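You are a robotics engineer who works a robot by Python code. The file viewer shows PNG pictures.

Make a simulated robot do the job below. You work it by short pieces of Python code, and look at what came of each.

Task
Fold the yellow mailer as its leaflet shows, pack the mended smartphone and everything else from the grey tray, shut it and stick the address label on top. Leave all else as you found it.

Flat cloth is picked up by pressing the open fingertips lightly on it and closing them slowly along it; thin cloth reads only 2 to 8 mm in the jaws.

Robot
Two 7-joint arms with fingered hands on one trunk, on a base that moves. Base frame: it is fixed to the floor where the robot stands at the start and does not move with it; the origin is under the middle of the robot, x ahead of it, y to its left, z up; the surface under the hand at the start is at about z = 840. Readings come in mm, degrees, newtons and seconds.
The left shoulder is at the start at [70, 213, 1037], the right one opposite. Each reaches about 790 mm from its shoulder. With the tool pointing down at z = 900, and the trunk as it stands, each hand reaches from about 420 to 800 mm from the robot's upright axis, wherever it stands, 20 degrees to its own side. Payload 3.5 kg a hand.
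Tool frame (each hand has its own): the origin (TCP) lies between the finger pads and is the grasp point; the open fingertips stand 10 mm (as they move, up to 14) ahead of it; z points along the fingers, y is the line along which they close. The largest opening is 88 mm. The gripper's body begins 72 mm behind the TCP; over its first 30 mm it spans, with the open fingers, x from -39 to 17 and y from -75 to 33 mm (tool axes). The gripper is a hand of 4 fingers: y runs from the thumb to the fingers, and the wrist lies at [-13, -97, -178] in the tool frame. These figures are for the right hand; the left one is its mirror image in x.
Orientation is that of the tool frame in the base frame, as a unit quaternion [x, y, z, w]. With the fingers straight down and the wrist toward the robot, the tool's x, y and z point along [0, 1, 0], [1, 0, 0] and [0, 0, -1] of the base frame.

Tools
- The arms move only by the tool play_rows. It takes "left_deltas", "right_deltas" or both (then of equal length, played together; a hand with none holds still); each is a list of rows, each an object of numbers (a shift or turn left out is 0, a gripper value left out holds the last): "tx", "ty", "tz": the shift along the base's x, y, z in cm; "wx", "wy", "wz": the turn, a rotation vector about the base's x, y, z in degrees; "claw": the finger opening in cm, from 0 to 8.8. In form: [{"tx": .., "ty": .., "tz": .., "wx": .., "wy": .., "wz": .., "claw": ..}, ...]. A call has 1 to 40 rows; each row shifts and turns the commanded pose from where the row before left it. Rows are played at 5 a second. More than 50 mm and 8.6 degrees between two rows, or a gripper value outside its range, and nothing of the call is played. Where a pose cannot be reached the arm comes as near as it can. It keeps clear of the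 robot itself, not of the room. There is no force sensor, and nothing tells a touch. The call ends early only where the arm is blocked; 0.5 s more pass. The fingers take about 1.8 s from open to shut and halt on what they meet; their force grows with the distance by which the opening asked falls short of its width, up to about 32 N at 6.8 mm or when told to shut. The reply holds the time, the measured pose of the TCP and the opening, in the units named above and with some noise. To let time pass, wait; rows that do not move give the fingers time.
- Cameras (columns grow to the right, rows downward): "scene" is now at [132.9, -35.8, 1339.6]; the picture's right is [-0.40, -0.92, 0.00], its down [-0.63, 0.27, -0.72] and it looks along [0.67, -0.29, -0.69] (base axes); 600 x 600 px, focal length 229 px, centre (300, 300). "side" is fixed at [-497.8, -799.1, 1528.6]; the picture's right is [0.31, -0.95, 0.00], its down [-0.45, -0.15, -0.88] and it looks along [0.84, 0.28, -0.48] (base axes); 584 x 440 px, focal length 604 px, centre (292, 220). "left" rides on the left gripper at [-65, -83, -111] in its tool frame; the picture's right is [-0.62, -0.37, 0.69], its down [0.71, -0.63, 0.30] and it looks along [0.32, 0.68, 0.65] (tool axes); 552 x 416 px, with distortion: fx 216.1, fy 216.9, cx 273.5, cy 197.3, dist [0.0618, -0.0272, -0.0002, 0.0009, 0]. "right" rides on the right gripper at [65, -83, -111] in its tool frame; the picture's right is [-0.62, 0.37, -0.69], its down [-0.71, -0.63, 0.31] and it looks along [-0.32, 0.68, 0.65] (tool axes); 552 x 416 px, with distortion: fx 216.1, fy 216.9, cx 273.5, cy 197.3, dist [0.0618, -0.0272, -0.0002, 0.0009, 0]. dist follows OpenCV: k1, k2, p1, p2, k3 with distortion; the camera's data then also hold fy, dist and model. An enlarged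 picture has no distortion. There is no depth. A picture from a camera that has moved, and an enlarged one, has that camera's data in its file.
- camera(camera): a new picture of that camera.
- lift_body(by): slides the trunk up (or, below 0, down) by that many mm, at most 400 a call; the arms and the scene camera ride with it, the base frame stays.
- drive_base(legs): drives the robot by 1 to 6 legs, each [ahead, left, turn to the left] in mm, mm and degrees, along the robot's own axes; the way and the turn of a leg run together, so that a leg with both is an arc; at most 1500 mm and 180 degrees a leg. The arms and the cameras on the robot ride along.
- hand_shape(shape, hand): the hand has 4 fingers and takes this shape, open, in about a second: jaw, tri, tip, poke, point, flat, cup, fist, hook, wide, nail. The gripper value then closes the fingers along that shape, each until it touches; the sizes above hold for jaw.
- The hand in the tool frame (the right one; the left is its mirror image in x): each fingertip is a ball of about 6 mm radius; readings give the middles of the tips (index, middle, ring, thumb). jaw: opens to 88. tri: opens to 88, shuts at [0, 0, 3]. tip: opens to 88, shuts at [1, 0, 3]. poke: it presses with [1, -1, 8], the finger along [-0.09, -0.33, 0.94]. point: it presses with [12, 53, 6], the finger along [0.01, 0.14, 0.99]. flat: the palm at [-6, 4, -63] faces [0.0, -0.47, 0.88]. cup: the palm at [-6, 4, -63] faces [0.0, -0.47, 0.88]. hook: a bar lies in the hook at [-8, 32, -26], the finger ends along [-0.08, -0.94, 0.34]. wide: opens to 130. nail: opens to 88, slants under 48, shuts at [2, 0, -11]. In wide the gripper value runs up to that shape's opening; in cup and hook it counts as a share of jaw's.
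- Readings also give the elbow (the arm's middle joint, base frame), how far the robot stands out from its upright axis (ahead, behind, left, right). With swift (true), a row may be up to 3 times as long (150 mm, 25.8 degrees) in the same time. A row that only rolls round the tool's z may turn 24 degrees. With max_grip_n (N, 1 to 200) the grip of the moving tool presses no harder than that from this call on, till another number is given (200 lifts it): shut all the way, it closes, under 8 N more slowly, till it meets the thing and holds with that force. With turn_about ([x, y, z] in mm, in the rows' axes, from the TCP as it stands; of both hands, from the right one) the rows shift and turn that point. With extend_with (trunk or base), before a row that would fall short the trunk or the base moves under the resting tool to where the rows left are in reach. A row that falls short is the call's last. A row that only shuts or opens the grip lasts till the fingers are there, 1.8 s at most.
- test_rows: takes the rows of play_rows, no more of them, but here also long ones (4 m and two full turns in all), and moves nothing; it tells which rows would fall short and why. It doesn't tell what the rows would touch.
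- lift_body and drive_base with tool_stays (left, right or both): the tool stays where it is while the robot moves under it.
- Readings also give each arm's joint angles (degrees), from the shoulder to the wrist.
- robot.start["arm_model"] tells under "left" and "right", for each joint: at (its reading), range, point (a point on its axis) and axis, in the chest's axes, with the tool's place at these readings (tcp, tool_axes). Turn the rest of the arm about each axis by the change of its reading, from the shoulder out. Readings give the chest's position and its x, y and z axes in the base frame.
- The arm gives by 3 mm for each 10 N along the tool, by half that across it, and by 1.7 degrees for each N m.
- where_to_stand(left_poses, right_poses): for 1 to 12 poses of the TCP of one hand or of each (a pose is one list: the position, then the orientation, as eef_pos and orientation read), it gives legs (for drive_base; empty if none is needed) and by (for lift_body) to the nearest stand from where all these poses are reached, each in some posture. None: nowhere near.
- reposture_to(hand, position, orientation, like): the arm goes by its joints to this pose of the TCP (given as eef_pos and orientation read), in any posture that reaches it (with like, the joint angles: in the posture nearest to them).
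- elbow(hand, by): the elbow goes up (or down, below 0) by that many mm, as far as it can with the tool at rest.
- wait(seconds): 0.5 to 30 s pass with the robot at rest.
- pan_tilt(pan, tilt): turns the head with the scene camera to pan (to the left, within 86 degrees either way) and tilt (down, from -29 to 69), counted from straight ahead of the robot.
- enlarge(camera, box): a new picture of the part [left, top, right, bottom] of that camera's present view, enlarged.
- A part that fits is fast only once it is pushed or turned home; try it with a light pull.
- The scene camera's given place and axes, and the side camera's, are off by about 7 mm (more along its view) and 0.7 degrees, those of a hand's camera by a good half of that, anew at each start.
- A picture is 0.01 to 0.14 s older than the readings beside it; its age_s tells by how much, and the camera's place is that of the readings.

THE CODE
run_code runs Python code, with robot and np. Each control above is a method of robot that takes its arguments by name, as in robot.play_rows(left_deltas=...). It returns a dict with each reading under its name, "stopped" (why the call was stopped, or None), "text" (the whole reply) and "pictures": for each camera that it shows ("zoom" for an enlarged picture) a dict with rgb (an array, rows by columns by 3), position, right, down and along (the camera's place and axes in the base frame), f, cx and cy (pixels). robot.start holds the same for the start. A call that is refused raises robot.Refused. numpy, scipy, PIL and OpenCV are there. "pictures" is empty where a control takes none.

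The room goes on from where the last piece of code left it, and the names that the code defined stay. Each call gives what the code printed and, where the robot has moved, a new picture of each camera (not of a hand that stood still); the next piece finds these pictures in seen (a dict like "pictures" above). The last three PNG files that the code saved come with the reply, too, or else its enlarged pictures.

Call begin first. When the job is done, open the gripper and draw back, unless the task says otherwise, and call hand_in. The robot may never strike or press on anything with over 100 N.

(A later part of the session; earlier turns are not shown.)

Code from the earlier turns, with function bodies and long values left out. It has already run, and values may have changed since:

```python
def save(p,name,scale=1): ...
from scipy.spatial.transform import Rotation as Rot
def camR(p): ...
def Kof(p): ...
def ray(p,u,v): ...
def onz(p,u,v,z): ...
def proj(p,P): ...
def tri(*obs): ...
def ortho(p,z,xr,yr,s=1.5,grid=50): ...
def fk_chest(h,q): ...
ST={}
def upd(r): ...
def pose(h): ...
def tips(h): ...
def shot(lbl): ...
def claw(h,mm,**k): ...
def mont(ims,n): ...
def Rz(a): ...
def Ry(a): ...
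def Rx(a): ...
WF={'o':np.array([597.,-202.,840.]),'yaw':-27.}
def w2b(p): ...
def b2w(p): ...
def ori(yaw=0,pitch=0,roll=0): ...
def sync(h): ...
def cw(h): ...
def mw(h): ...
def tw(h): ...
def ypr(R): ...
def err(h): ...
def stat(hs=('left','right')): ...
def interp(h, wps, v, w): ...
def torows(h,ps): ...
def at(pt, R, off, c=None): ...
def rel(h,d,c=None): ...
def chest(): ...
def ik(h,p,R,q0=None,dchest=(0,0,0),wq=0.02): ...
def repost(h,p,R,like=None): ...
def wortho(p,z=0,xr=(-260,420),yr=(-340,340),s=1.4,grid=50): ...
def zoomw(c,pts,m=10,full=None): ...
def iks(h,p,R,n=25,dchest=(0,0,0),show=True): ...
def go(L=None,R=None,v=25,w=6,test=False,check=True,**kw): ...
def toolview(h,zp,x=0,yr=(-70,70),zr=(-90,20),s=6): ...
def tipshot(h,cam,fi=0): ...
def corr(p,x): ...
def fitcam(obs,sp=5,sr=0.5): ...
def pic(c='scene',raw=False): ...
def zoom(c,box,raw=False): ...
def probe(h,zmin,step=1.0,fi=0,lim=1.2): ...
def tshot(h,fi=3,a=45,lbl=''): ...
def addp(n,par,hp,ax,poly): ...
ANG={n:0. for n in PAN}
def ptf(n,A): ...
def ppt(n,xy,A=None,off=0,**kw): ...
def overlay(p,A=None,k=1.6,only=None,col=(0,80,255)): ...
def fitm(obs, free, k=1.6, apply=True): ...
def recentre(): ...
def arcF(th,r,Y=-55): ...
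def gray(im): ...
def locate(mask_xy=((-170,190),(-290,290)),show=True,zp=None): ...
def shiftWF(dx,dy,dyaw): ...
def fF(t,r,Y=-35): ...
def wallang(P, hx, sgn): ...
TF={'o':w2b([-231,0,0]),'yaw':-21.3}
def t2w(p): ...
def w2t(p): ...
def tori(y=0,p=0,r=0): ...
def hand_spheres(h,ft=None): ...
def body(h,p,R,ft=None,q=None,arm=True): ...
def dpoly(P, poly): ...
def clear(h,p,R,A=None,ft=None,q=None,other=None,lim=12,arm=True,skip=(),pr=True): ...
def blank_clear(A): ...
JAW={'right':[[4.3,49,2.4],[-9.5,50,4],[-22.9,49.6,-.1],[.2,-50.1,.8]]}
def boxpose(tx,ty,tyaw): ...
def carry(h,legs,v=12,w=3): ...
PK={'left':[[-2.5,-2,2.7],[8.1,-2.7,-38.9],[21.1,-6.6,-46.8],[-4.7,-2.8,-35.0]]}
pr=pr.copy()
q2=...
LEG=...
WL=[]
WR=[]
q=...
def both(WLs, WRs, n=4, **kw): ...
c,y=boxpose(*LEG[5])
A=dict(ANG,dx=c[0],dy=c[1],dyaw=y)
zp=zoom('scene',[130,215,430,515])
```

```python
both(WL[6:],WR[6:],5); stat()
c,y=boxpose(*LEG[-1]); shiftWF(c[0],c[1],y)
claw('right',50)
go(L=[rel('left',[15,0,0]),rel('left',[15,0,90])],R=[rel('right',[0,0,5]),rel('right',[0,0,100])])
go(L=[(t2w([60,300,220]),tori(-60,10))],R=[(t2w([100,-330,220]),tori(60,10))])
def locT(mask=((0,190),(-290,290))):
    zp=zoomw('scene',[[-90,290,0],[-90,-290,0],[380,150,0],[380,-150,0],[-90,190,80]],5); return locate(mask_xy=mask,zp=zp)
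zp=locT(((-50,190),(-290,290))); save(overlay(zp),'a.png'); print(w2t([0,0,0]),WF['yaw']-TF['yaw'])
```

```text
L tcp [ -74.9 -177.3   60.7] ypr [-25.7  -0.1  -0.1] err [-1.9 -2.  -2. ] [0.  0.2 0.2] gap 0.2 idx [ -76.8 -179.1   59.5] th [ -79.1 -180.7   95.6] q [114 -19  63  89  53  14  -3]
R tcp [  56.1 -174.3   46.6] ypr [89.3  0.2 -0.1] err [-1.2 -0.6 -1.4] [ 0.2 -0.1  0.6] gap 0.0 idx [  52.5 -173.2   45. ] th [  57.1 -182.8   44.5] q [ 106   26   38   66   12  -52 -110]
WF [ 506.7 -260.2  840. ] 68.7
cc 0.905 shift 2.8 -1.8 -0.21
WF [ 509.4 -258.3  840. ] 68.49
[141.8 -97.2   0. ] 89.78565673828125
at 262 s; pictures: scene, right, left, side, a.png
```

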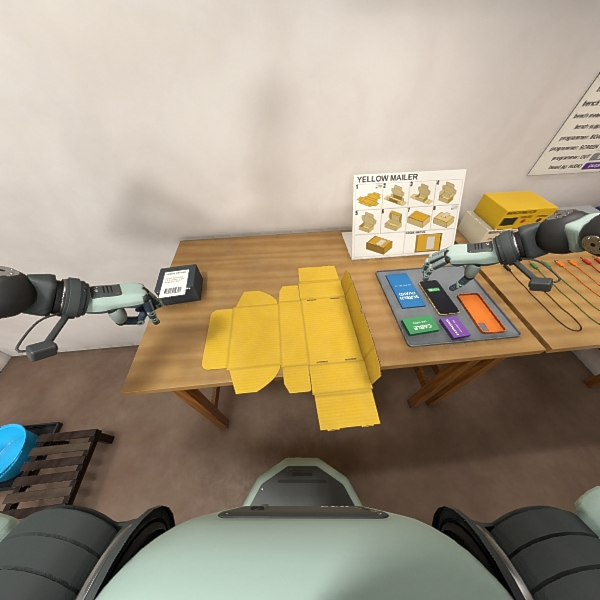

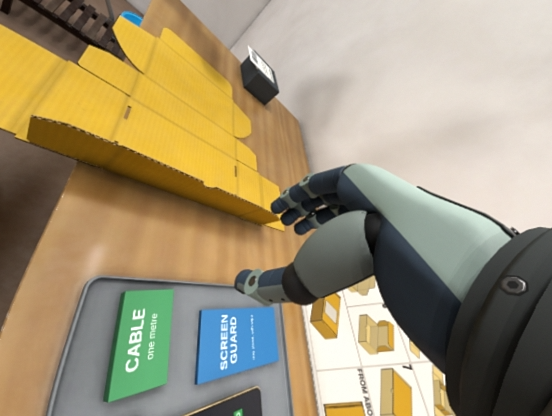

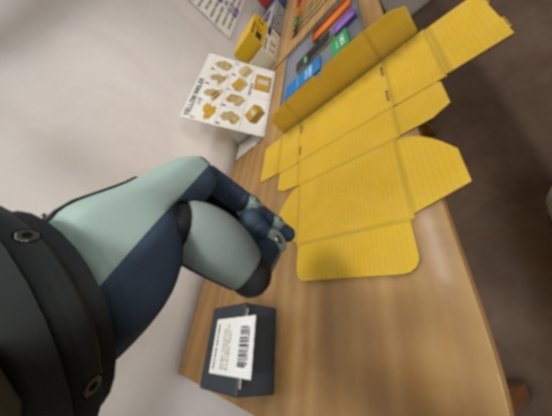

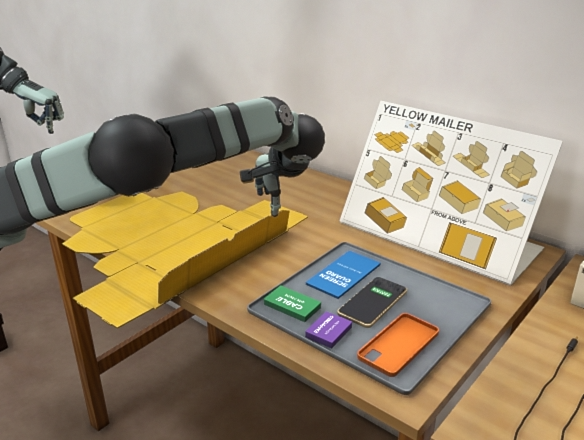

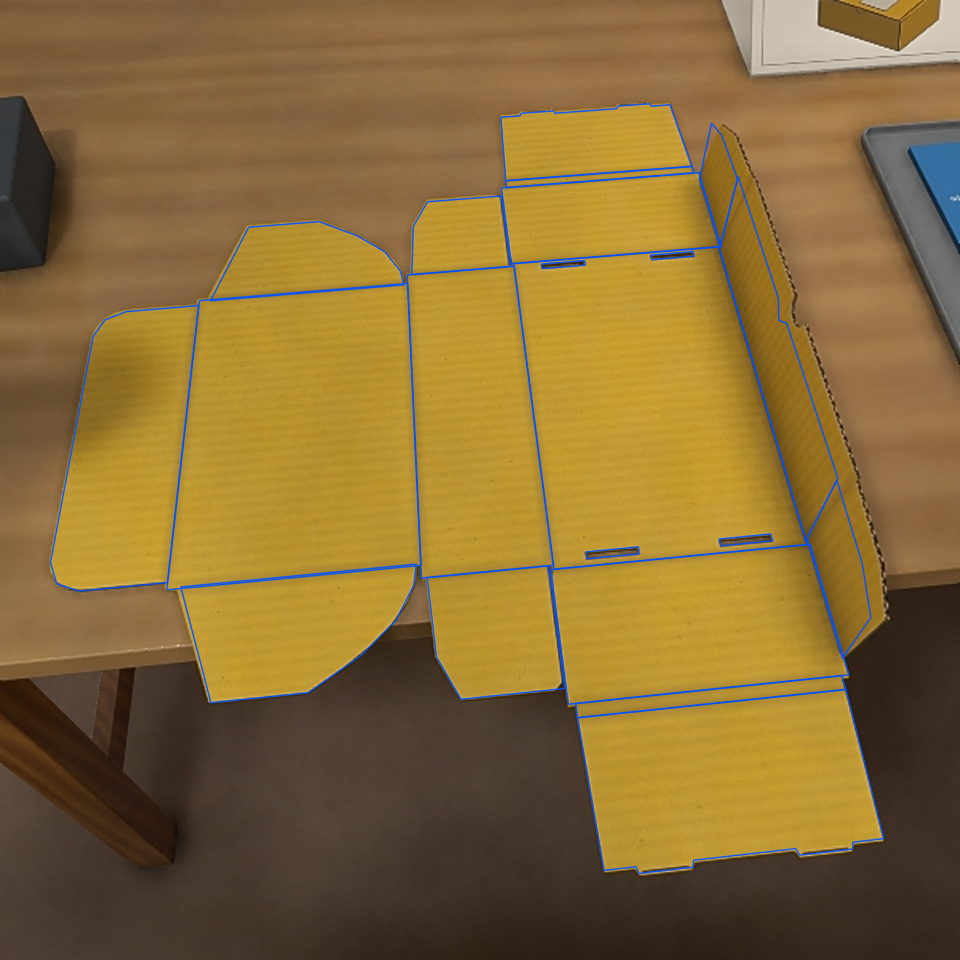

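```python
fitm([(zp,'F',(-152.3,-116),(757,181)),(zp,'Fel',(-136,187.5),(888,617)),(zp,'Fer',(-136,-187.5),(724,125))],['F'])
upd(robot.hand_shape(shape='nail',hand='left')); claw('left',45); claw('right',88)
THL=np.array(ST['left_fingertips'][3]); print(THL)
RH=tori(50,-1); PH=np.array([5,-20,8.5])
def stB(B): e=min(1,max(B,0)/33); return dict(B=B,lid=20*e,Wl=19*e)
def thB(B): return at(ppt('Wl',(265,161),off=-7.5,**stB(B)),tori(-90,20),THL)
q=None
for B in (0,10,20,33,50,70,85,97):
    q=clear('left',*thB(B),stB(B),None,q,other=(PH,RH,JAW['right']),lim=8)
clear('right',PH,RH,stB(97),JAW['right'],skip=('bot',),lim=25)
```

```text
{'F': 78.5} res [-0.6 -3.1  0.7 -0.6  0.2 -1.2]
[  0.3 -28.8 -11.1]
[234. 161.  -7.] ik0 [  92   67   51  120   11  -18 -125] [(0, 'Wl', 'thIP'), (0, 'Wl', 'thtip')]
[229. 162.  43.] ik0 [ 100   70   54  126   17  -18 -119] [(0, 'Wl', 'thtip'), (3, 'Wl', 'thIP')]
[211. 162.  89.] ik0 [ 106   69   58  130   21  -18 -110] [(0, 'Wl', 'thtip'), (6, 'Wl', 'thIP')]
[169. 161. 138.] ik0 [111  63  63 132  22 -15 -98] [(0, 'Wl', 'thtip')]
[124. 161. 168.] ik0 [113  53  68 131  21 -11 -88] [(0, 'Wl', 'thtip')]
[ 62. 161. 185.] ik0 [113  40  72 127  20  -6 -80] [(0, 'Wl', 'thtip')]
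[ 13. 161. 183.] ik0 [111  31  74 121  19  -2 -76] [(0, 'Wl', 'thtip')]
[-24. 161. 172.] ik0 [109  23  74 116  19   0 -76] [(0, 'Wl', 'thtip')]
[  5. -20.   8.] ik0 [105  26  46  87  17  -9 -77] [(-2, 'table', 'midtip'), (12, 'B', 'idxPIP'), (17, 'B', 'idxDIP'), (20, 'lid', 'idxMCP'), (22, 'lid', 'idxprox')]
at 270 s; pictures: scene, right, left, side
```

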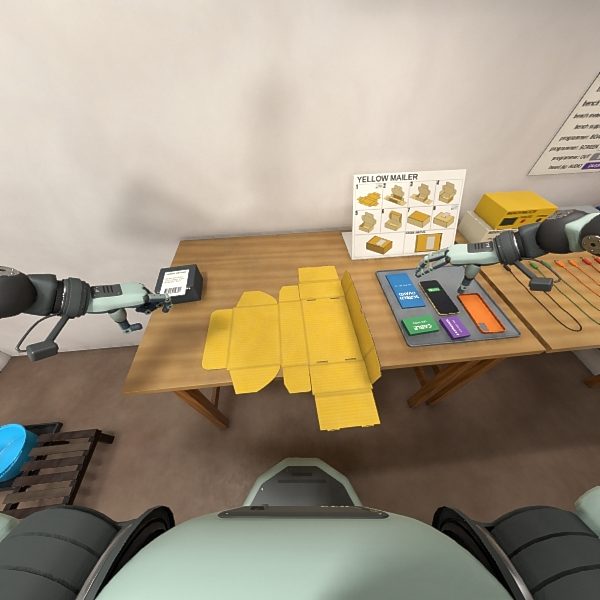

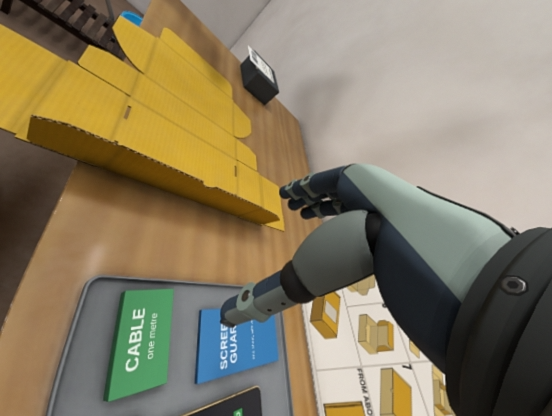

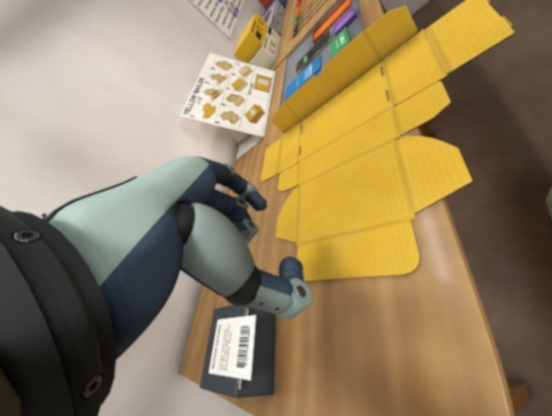

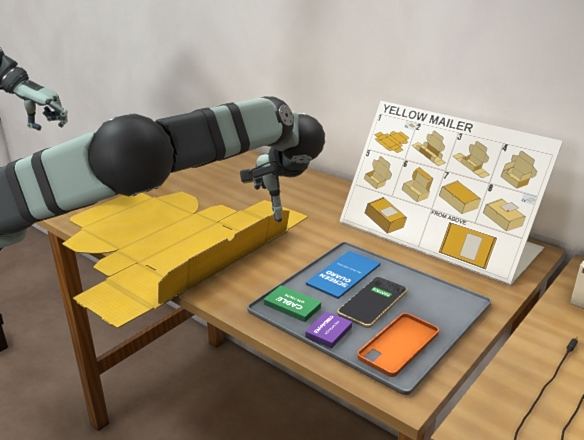

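```python
def thB(B,x=265,y=161): return at(ppt('Wl',(x,y),off=-7.5,**stB(B)),tori(-90,28),THL)
RLb=tori(-90,28)
go(R=[(PH+[0,0,130],RH),(PH+[0,0,9],RH)],L=[at([310,168,110],RLb,THL),at([305,163,30],RLb,THL)]); go(R=[(PH,RH)],v=4)
go(L=[at([300,162,-10],RLb,THL),at([265,161,-9.5],RLb,THL)],v=8)
ims=[tshot('left',a=80)]
go(L=[thB(B) for B in (0,3,6,10,15,20)],v=8); ims.append(tshot('left',a=80)); stat()
save(mont(ims,2),'a.png')
VB=[[-90,200,0],[-90,-200,0],[380,200,0],[380,-200,0],[0,190,200],[0,-190,300]]
zp=zoomw('scene',VB,5); save(overlay(zp,dict(ANG,**stB(20))),'b.png')
```

```text
L tcp [210.3 163.8  89.9] ypr [-179.9   28.1    0.3] err [-0.6  2.2 -3.8] [-0.2  0.1 -0. ] gap 44.3 idx [191.1 163.8 112.2] th [241.2 163.7  86.5] q [ 117   69   38  130    5  -22 -113]
R tcp [  6.8 -21.   14.7] ypr [-39.7  -0.1  -0.6] err [ 1.8 -1.   6.2] [-1.  -0.4  0.1] gap 80.9 idx [ 47.  -48.4  12.3] th [-32.2  11.2  13.8] q [107  26  46  89  16  -8 -76]
at 288 s; pictures: scene, right, left, side, a.png, b.png
```

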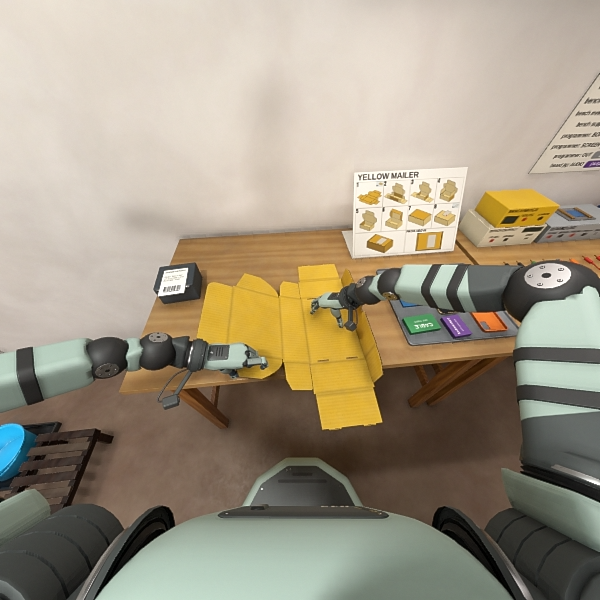

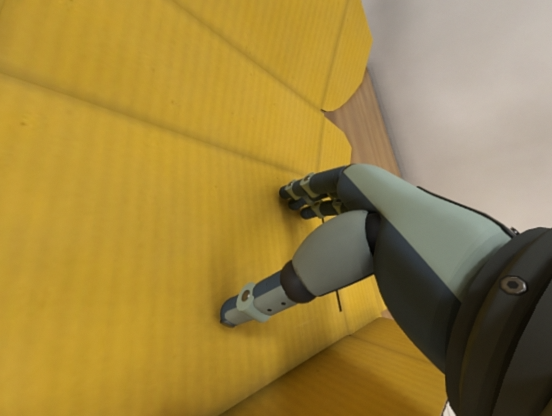

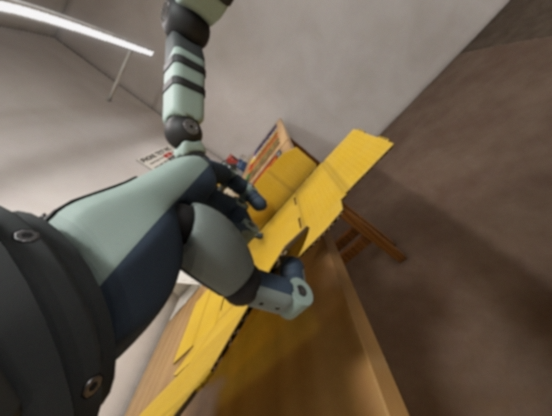

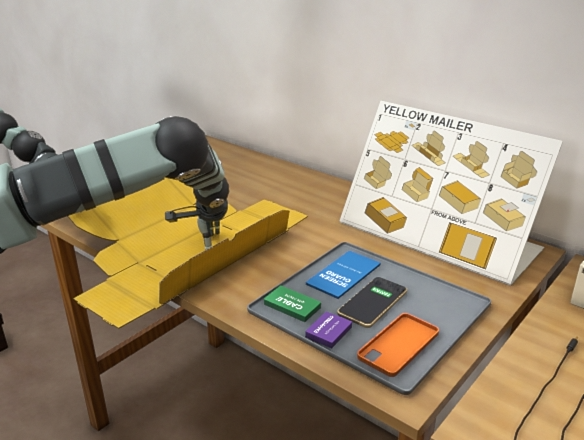

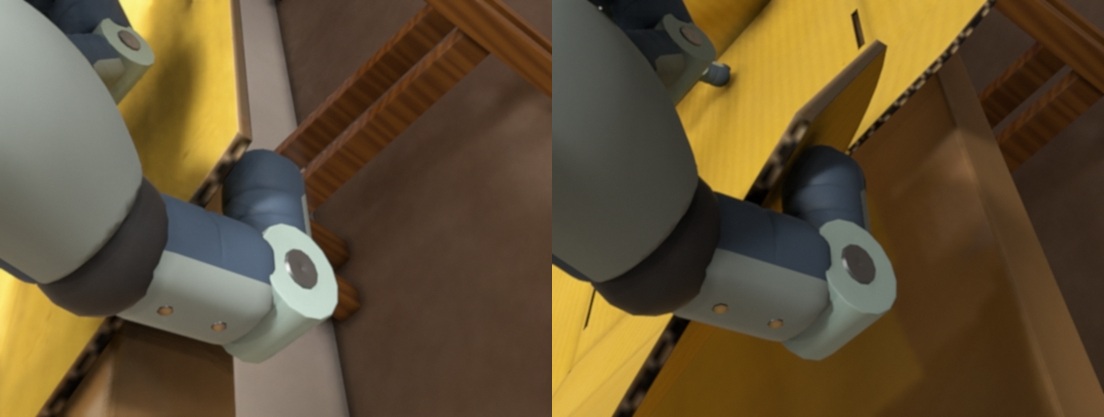

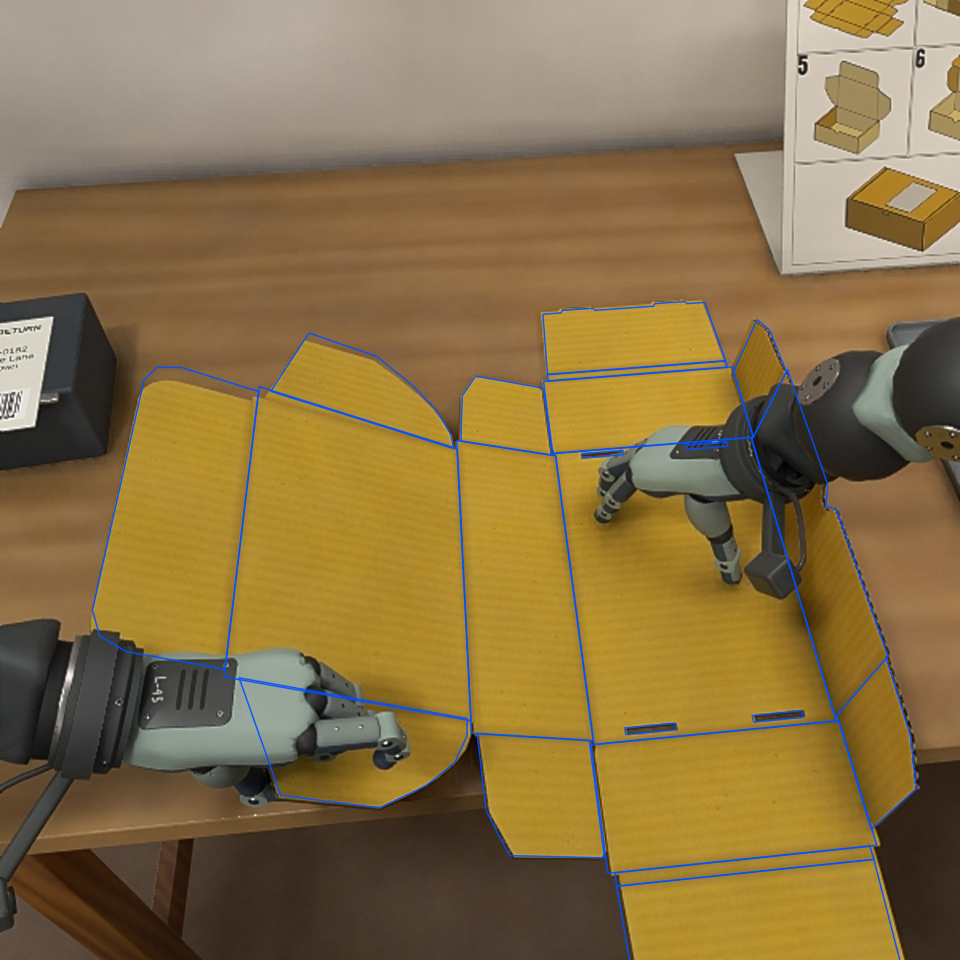

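```python
go(L=[thB(21,266,156),thB(24,267,153)]+[thB(B,267,153) for B in (28,33,38,44,50,55)],v=10); stat()
save(tshot('left',a=110),'a.png')
zp=zoomw('scene',VB,5); save(overlay(zp,dict(ANG,**stB(55))),'b.png')
```

```text
L tcp [111.2 156.4 177.9] ypr [-179.8   28.     0.1] err [-0.7  3.3 -2.2] [-0.1  0.   0.1] gap 44.3 idx [ 92.  156.4 200.1] th [141.8 155.8 174.5] q [122  51  51 131   2 -11 -88]
R tcp [  7.4 -20.8  13.5] ypr [-39.9  -0.1  -0.5] err [ 2.4 -0.8  5. ] [-0.9 -0.4 -0.1] gap 81.0 idx [ 47.6 -48.4  11.1] th [-31.4  11.6  12.6] q [107  26  45  89  16  -8 -76]
at 296 s; pictures: scene, left, side, a.png, b.png
```

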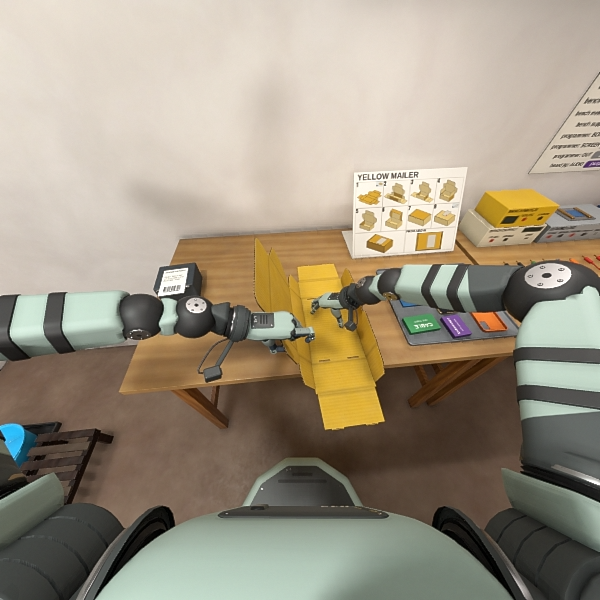

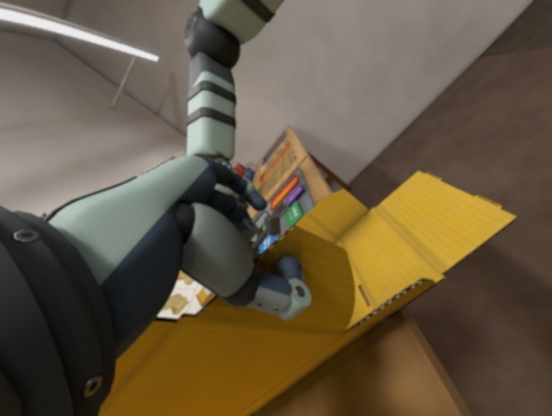

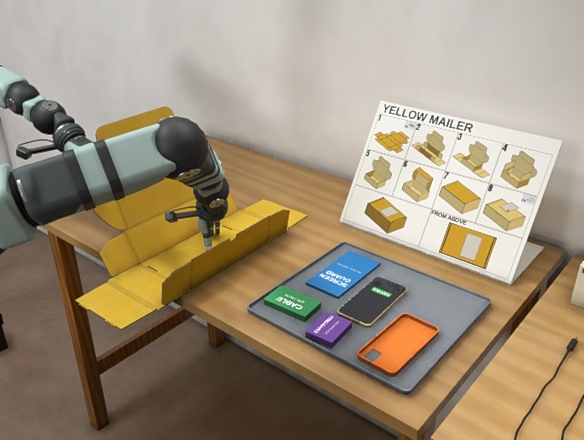

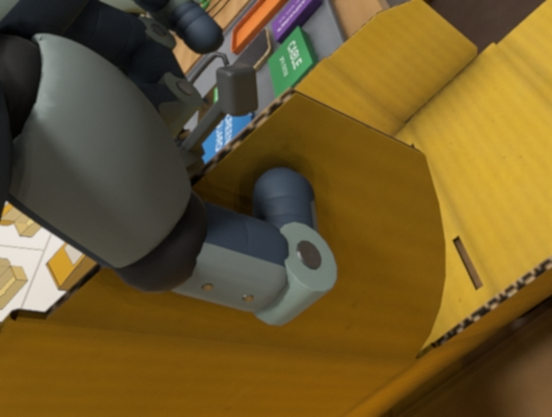

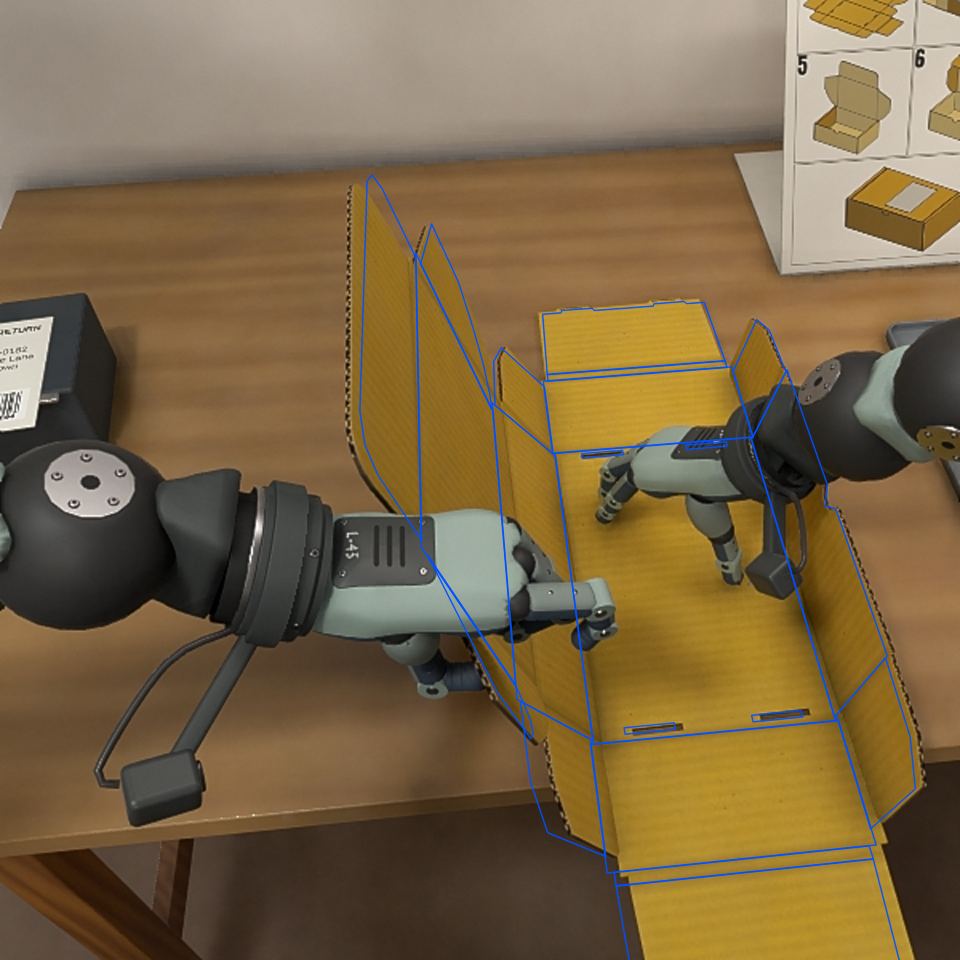

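```python
go(L=[thB(B,267,153) for B in (62,69,76,82)],v=10); stat()
z1=zoomw('scene',VB,5)
go(L=[thB(B,267,153) for B in (74,66,58,50,42,35)],v=14)
go(L=[rel('left',[10,20,-3]),rel('left',[10,40,0])],v=10)
upd(robot.wait(seconds=1))
zp=zoomw('scene',VB,5); ANG['B']=48; save(overlay(zp),'b.png'); save(z1,'a.png')
```

```text
L tcp [ 24.1 155.3 189.4] ypr [-179.8   28.     0.1] err [-1.2  2.2 -1.8] [-0.1  0.   0.1] gap 44.3 idx [  4.9 155.3 211.6] th [ 55.1 155.6 185.5] q [117  34  59 124   0  -2 -80]
R tcp [  6.2 -19.6  12.9] ypr [-39.9  -0.1  -0.5] err [1.2 0.4 4.4] [-0.9 -0.4 -0.1] gap 81.1 idx [ 46.4 -47.2  10.5] th [-32.6  12.8  12. ] q [106  26  45  89  16  -8 -76]
at 310 s; pictures: scene, left, side, b.png, a.png
```

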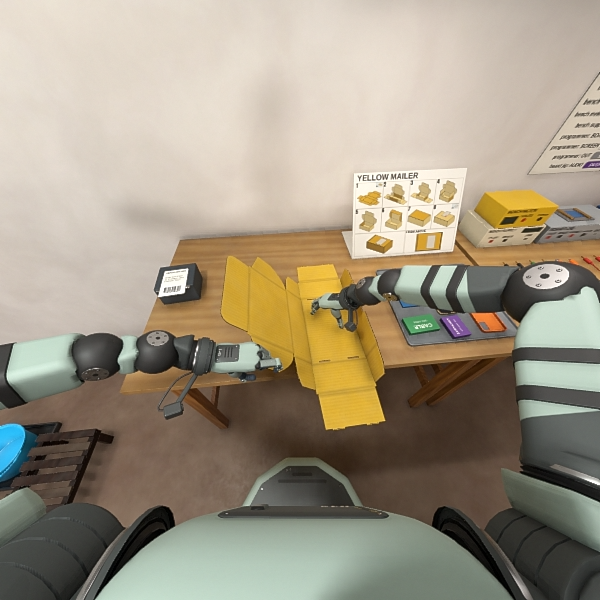

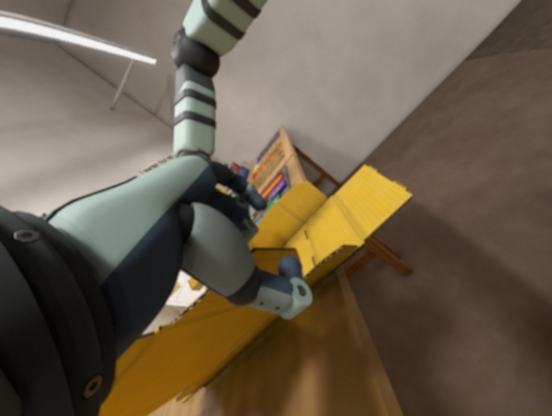

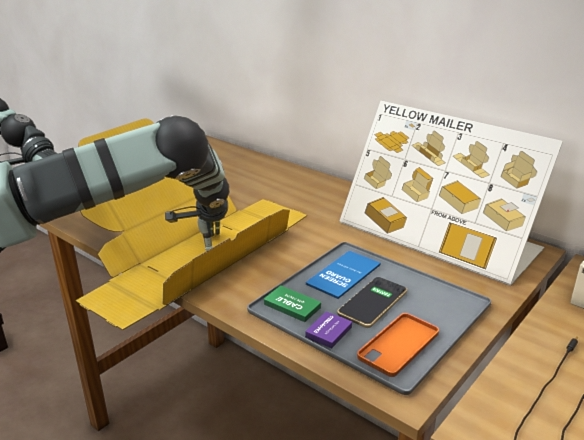

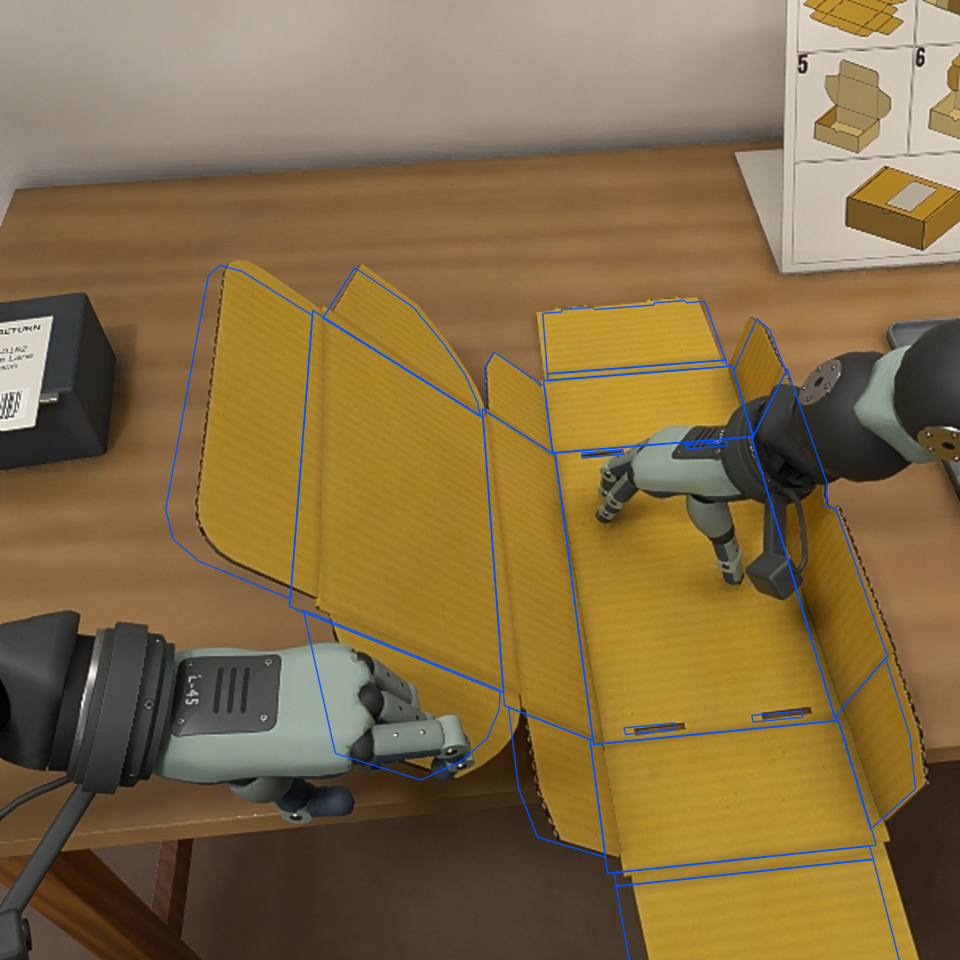

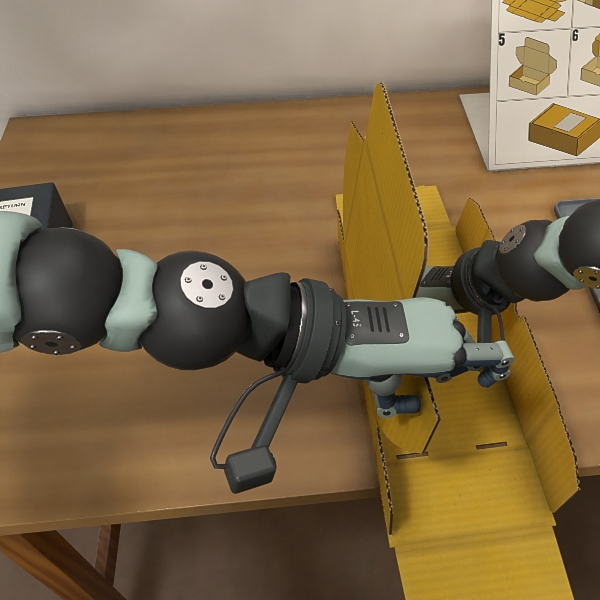

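```python
go(L=[rel('left',[0,25,25]),(np.array([400,200,200.]),tori(-70,20))],v=20)
upd(robot.wait(seconds=1))
zp=zoomw('scene',VB,5); save(overlay(zp),'b.png')
```

```text
left hand would fall short: row 2, 4 (row 2: joint 4 at its end (1 is at the shoulder); short by 12.0 mm and 0.0 degrees; another posture of the arm reaches the last pose; with extend_with the robot looks for a place from which the rows are in reach)
left fingertips at the last pose, as now bent (base frame): [[466.0, 164.0, 1056.0], [474.0, 203.0, 1074.0], [488.0, 208.0, 1078.0], [467.0, 218.0, 1038.0]]
Traceback (most recent call last):
  File "code41", line 2, in <module>
    go(L=[rel('left',[0,25,25]),(np.array([400,200,200.]),tori(-70,20))],v=20)
    ~~^^^^^^^^^^^^^^^^^^^^^^^^^^^^^^^^^^^^^^^^^^^^^^^^^^^^^^^^^^^^^^^^^^^^^^^^
  File "code12", line 12, in go
    if bad: print(r['text']); raise RuntimeError('would fall short; nothing moved')
                              ^^^^^^^^^^^^^^^^^^^^^^^^^^^^^^^^^^^^^^^^^^^^^^^^^^^^^
RuntimeError: would fall short; nothing moved
at 312 s; pictures: scene, side
```

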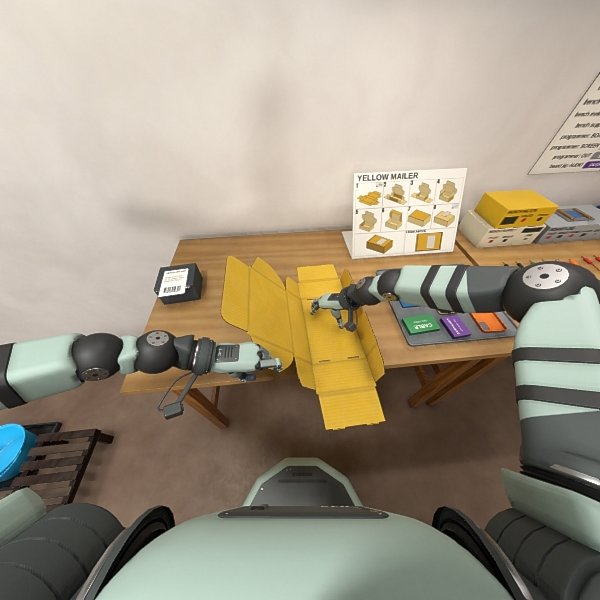

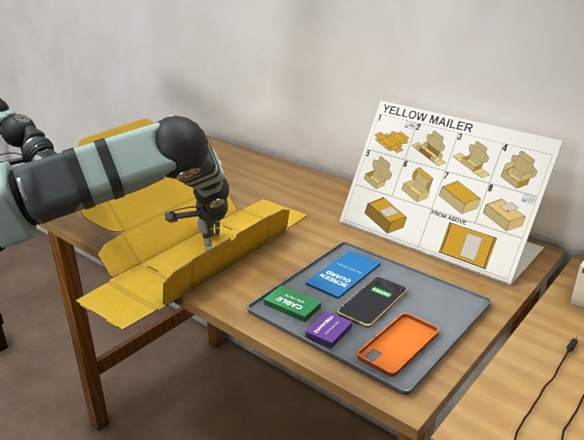

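```python
print(cw('left')[0])
go(L=[rel('left',[20,5,-5]),(np.array([300,215,135.]),tori(-90,25)),(np.array([390,180,120.]),tori(-85,20))],v=15)
upd(robot.wait(seconds=1))
zp=zoomw('scene',VB,5); save(overlay(zp),'b.png'); stat()
```

```text
[177.7 193.1 146.9]
L tcp [389.3 182.  117.9] ypr [-175.1   20.3    0.3] err [-0.7  2.  -2.1] [-0.3  0.3 -0.2] gap 43.1 idx [367.3 180.2 137.4] th [420.4 184.8 118.2] q [ 133  104   55  122   64  -42 -134]
R tcp [  6.7 -19.9  12.8] ypr [-40.   -0.2  -0.5] err [1.7 0.1 4.3] [-0.9 -0.3 -0.2] gap 80.9 idx [ 46.8 -47.5  10.3] th [-32.2  12.6  12. ] q [106  26  45  89  16  -8 -76]
at 320 s; pictures: scene, left, side, b.png
```

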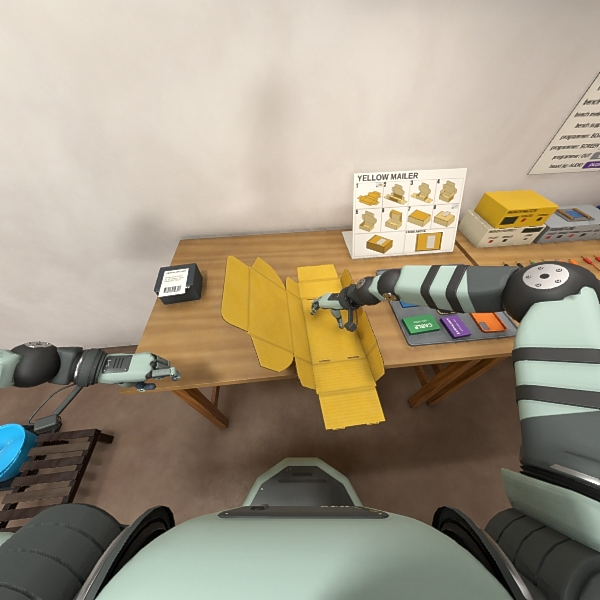

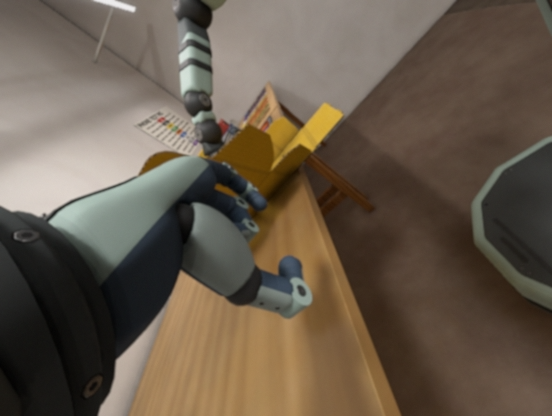

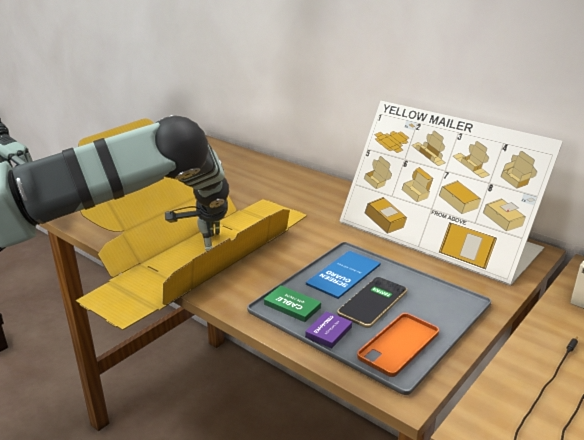

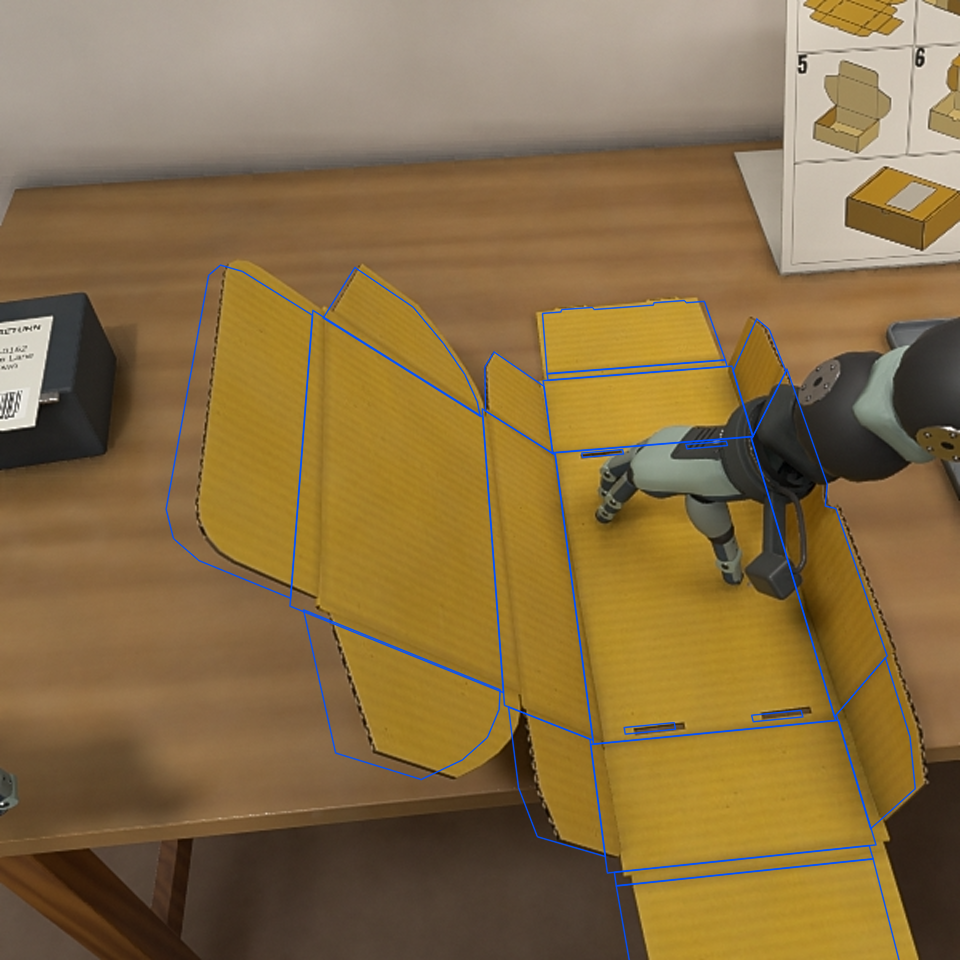

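```python
fitm([(zp,'Ir',(71,-277),(537,312)),(zp,'Ir',(-71,-277),(697,298)),(zp,'Sl',(78,196),(625,876)),(zp,'Sl',(-78,196),(888,840)),(zp,'bot',(24.5,112.5,1.5),(684,726)),
      (zp,'B',(154.3,116),(521,709)),(zp,'Bel',(136,187.5),(560,840)),(zp,'Ber',(136,-187.5),(494,353)),(zp,'lid',(303,108),(316,606)),(zp,'Wr',(272,-175.6),(362,265)),(zp,'Wl',(272,175.6),(375,753)),(zp,'Wl',(219,175.6),(457,777)),(zp,'T',(374,83.5),(198,508)),(zp,'Fel',(-136,187.5),(927,781))],['dx','dy','dyaw','B','lid','Wl','T','F'])
recentre()
upd(robot.hand_shape(shape='flat',hand='left')); FL=np.array(ST['left_fingertips']); print(FL)
def flB(B,r=58,Y=-5,pit=22): return at(ppt('B',(76.2+r,Y),off=-7.5,B=B),ori(180,pit),FL[1])
q=None
for B in (35,50,65,80,95,110,124):
    q=clear('left',*flB(B),dict(B=max(B,ANG['B'])),None,q,lim=10)
JC={'right':[[5,6,3],[-9,6,3],[-23,6,0],[0,-7,3]]}; JC['left']=(np.array(JC['right'])*[-1,1,1]).tolist()
for X,yw,pt,ft in[(-15,0,0,JC['right']),(-22,0,0,JC['right']),(-15,0,10,JC['right']),(-25,-40,0,JC['right']),(-28,-70,0,JC['right'])]:
    clear('right',[X,-10,9],ori(yw,pt),dict(B=124),ft,skip=('bot',),lim=10)
```

```text
{'dx': -3.3, 'dy': 0.2, 'dyaw': 1.8, 'B': 51.0, 'lid': -0.4, 'Wl': 4.4, 'T': 1.1, 'F': 79.8} res [-0.4  2.   0.4  1.2 -0.8 -0.4  1.2 -0.7  0.8 -0.1  0.5 -0.9 -0.7 -0.3 -0.1  0.   0.7  0.7 -0.9  0.2  0.3 -0.8 -0.3  0.9 -0.9 -1.2  0.   0.7]
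WF [ 507.9 -261.3  840. ] 70.24
[[ -9.1  78.7 -18.2]
 [  8.5  83.5  -9.9]
 [ 26.7  76.3 -15.2]
 [-42.6  41.5 -38.8]]
[202.   3. -12.] ik0 [  79   47   74   84   18  -34 -122] []
[193.   3.   1.] ik0 [  81   46   74   86   19  -33 -120] [(1, 'B', 'midtip'), (3, 'B', 'idxtip'), (3, 'lid', 'idxDIP'), (4, 'lid', 'idxPIP')]
[181.   3.  10.] ik0 [  82   45   75   87   20  -32 -119] [(0, 'B', 'midtip'), (4, 'B', 'idxtip'), (9, 'lid', 'idxDIP'), (9, 'lid', 'midDIP')]
[167.   3.  17.] ik0 [  82   44   76   87   20  -30 -117] [(0, 'B', 'midtip'), (6, 'B', 'idxtip')]
[152.   3.  19.] ik0 [  82   42   76   87   20  -29 -116] [(0, 'B', 'midtip'), (8, 'B', 'idxtip')]
[137.   3.  18.] ik0 [  82   40   76   86   20  -28 -116] [(0, 'B', 'midtip'), (9, 'B', 'ringtip')]
[124.   3.  13.] ik0 [  81   38   77   85   19  -27 -115] [(0, 'B', 'midtip'), (8, 'B', 'ringtip')]
[-15 -10   9] ik0 [ 104   19   35   69    4  -48 -105] [(-4, 'lid', 'midMCP'), (-3, 'T', 'fore'), (-2, 'lid', 'idxMCP'), (0, 'table', 'idxtip'), (4, 'T', 'fore'), (9, 'B', 'midMCP'), (9, 'B', 'midprox')]
[-22 -10   9] ik0 [ 104   20   35   68    3  -49 -106] [(0, 'table', 'idxtip'), (1, 'lid', 'midMCP'), (2, 'T', 'fore'), (4, 'lid', 'idxMCP'), (10, 'T', 'fore')]
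[-15 -10   9] ik0 [  98   24   40   65   -3  -53 -106] [(-1, 'table', 'thtip'), (3, 'lid', 'midMCP'), (6, 'lid', 'idxMCP')]
[-25 -10   9] ik0 [107  31  43  90  14 -11 -80] [(-3, 'T', 'fore'), (0, 'table', 'idxtip'), (3, 'T', 'wrist'), (8, 'lid', 'idxMCP'), (10, 'lid', 'palm')]
[-28 -10   9] ik0 [108  30  47 100  25  14 -52] [(-31, 'T', 'fore'), (-26, 'T', 'wrist'), (-23, 'lid', 'wrist'), (-11, 'lid', 'cam'), (-6, 'Wl', 'cam'), (-5, 'Wl', 'wrist'), (0, 'table', 'idxtip')]
at 323 s; pictures: scene, left, side
```

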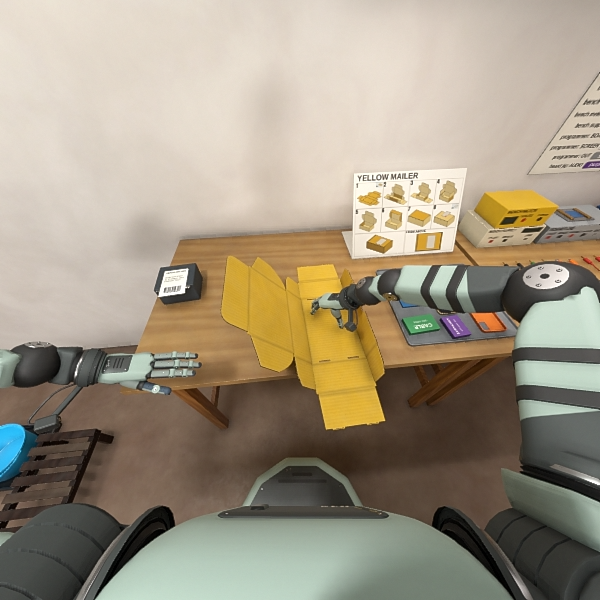

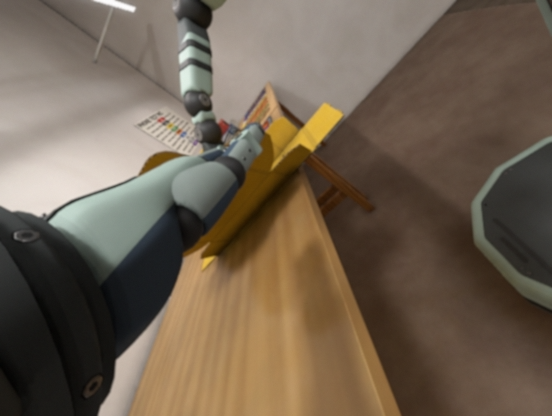

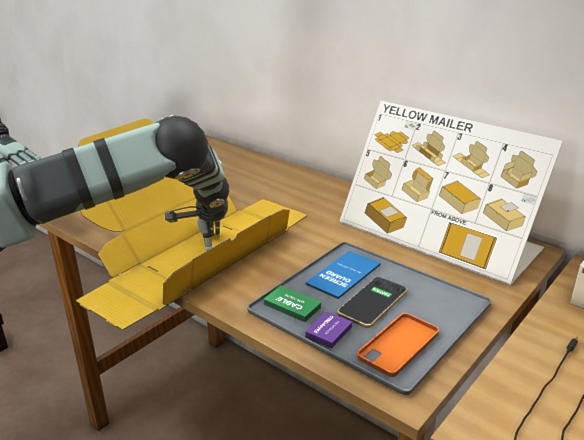

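```python
go(R=[rel('right',[0,0,25])],v=10); claw('right',0,max_grip_n=8)
PH=np.array([-21,-8,8.0]);RH=ori(0,6)
go(R=[(PH+[8,0,25],ori(-20,3)),(PH+[0,0,10],RH)],v=10); go(R=[(PH,RH)],v=3); stat(['right'])
w0=at([300,60,70],ori(180,22),FL[1]); w1=at([200,-5,32],ori(180,22),FL[1])
clear('left',*w0); clear('left',*w1)
go(L=[w0,w1,flB(40)],v=20)
go(L=[flB(B) for B in (48,56,64,72,80,88,96,104)],v=6); stat(); print(wallang(tw('left')[1],76.2,1))
zp=zoomw('scene',VB,5); save(overlay(zp,dict(ANG,B=102)),'b.png')
```

```text
R tcp [-20.9  -7.9  12.2] ypr [ 0.1  6.2 -0.4] err [0.1 0.1 4.2] [-0.4 -0.2  0. ] gap 0.0 idx [-17.5  -1.3   9.2] th [-23.1  -7.3  11.1] q [ 100   23   38   68    0  -50 -107]
[374.  68.  30.] ik0 [  98   74   55   95   25  -49 -134] []
[274.   3.  -8.] ik0 [  81   54   70   82   19  -43 -127] []
L tcp [142.4   7.   16.8] ypr [-179.5   22.4   -0.1] err [-0.8  3.5 -2.3] [0.1 0.4 0.5] gap 0.0 idx [74.9 16.3 66.5] th [112.7  40.   71.4] q [  92   37   55   88    0  -28 -105]
R tcp [-20.9  -8.2  12.1] ypr [ 0.1  6.2 -0.3] err [ 0.1 -0.2  4.1] [-0.3 -0.2  0. ] gap 0.0 idx [-17.5  -1.6   9.1] th [-23.1  -7.6  11. ] q [ 101   23   38   68    0  -50 -107]
104.70179717739082
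at 341 s; pictures: scene, right, left, side, b.png
```

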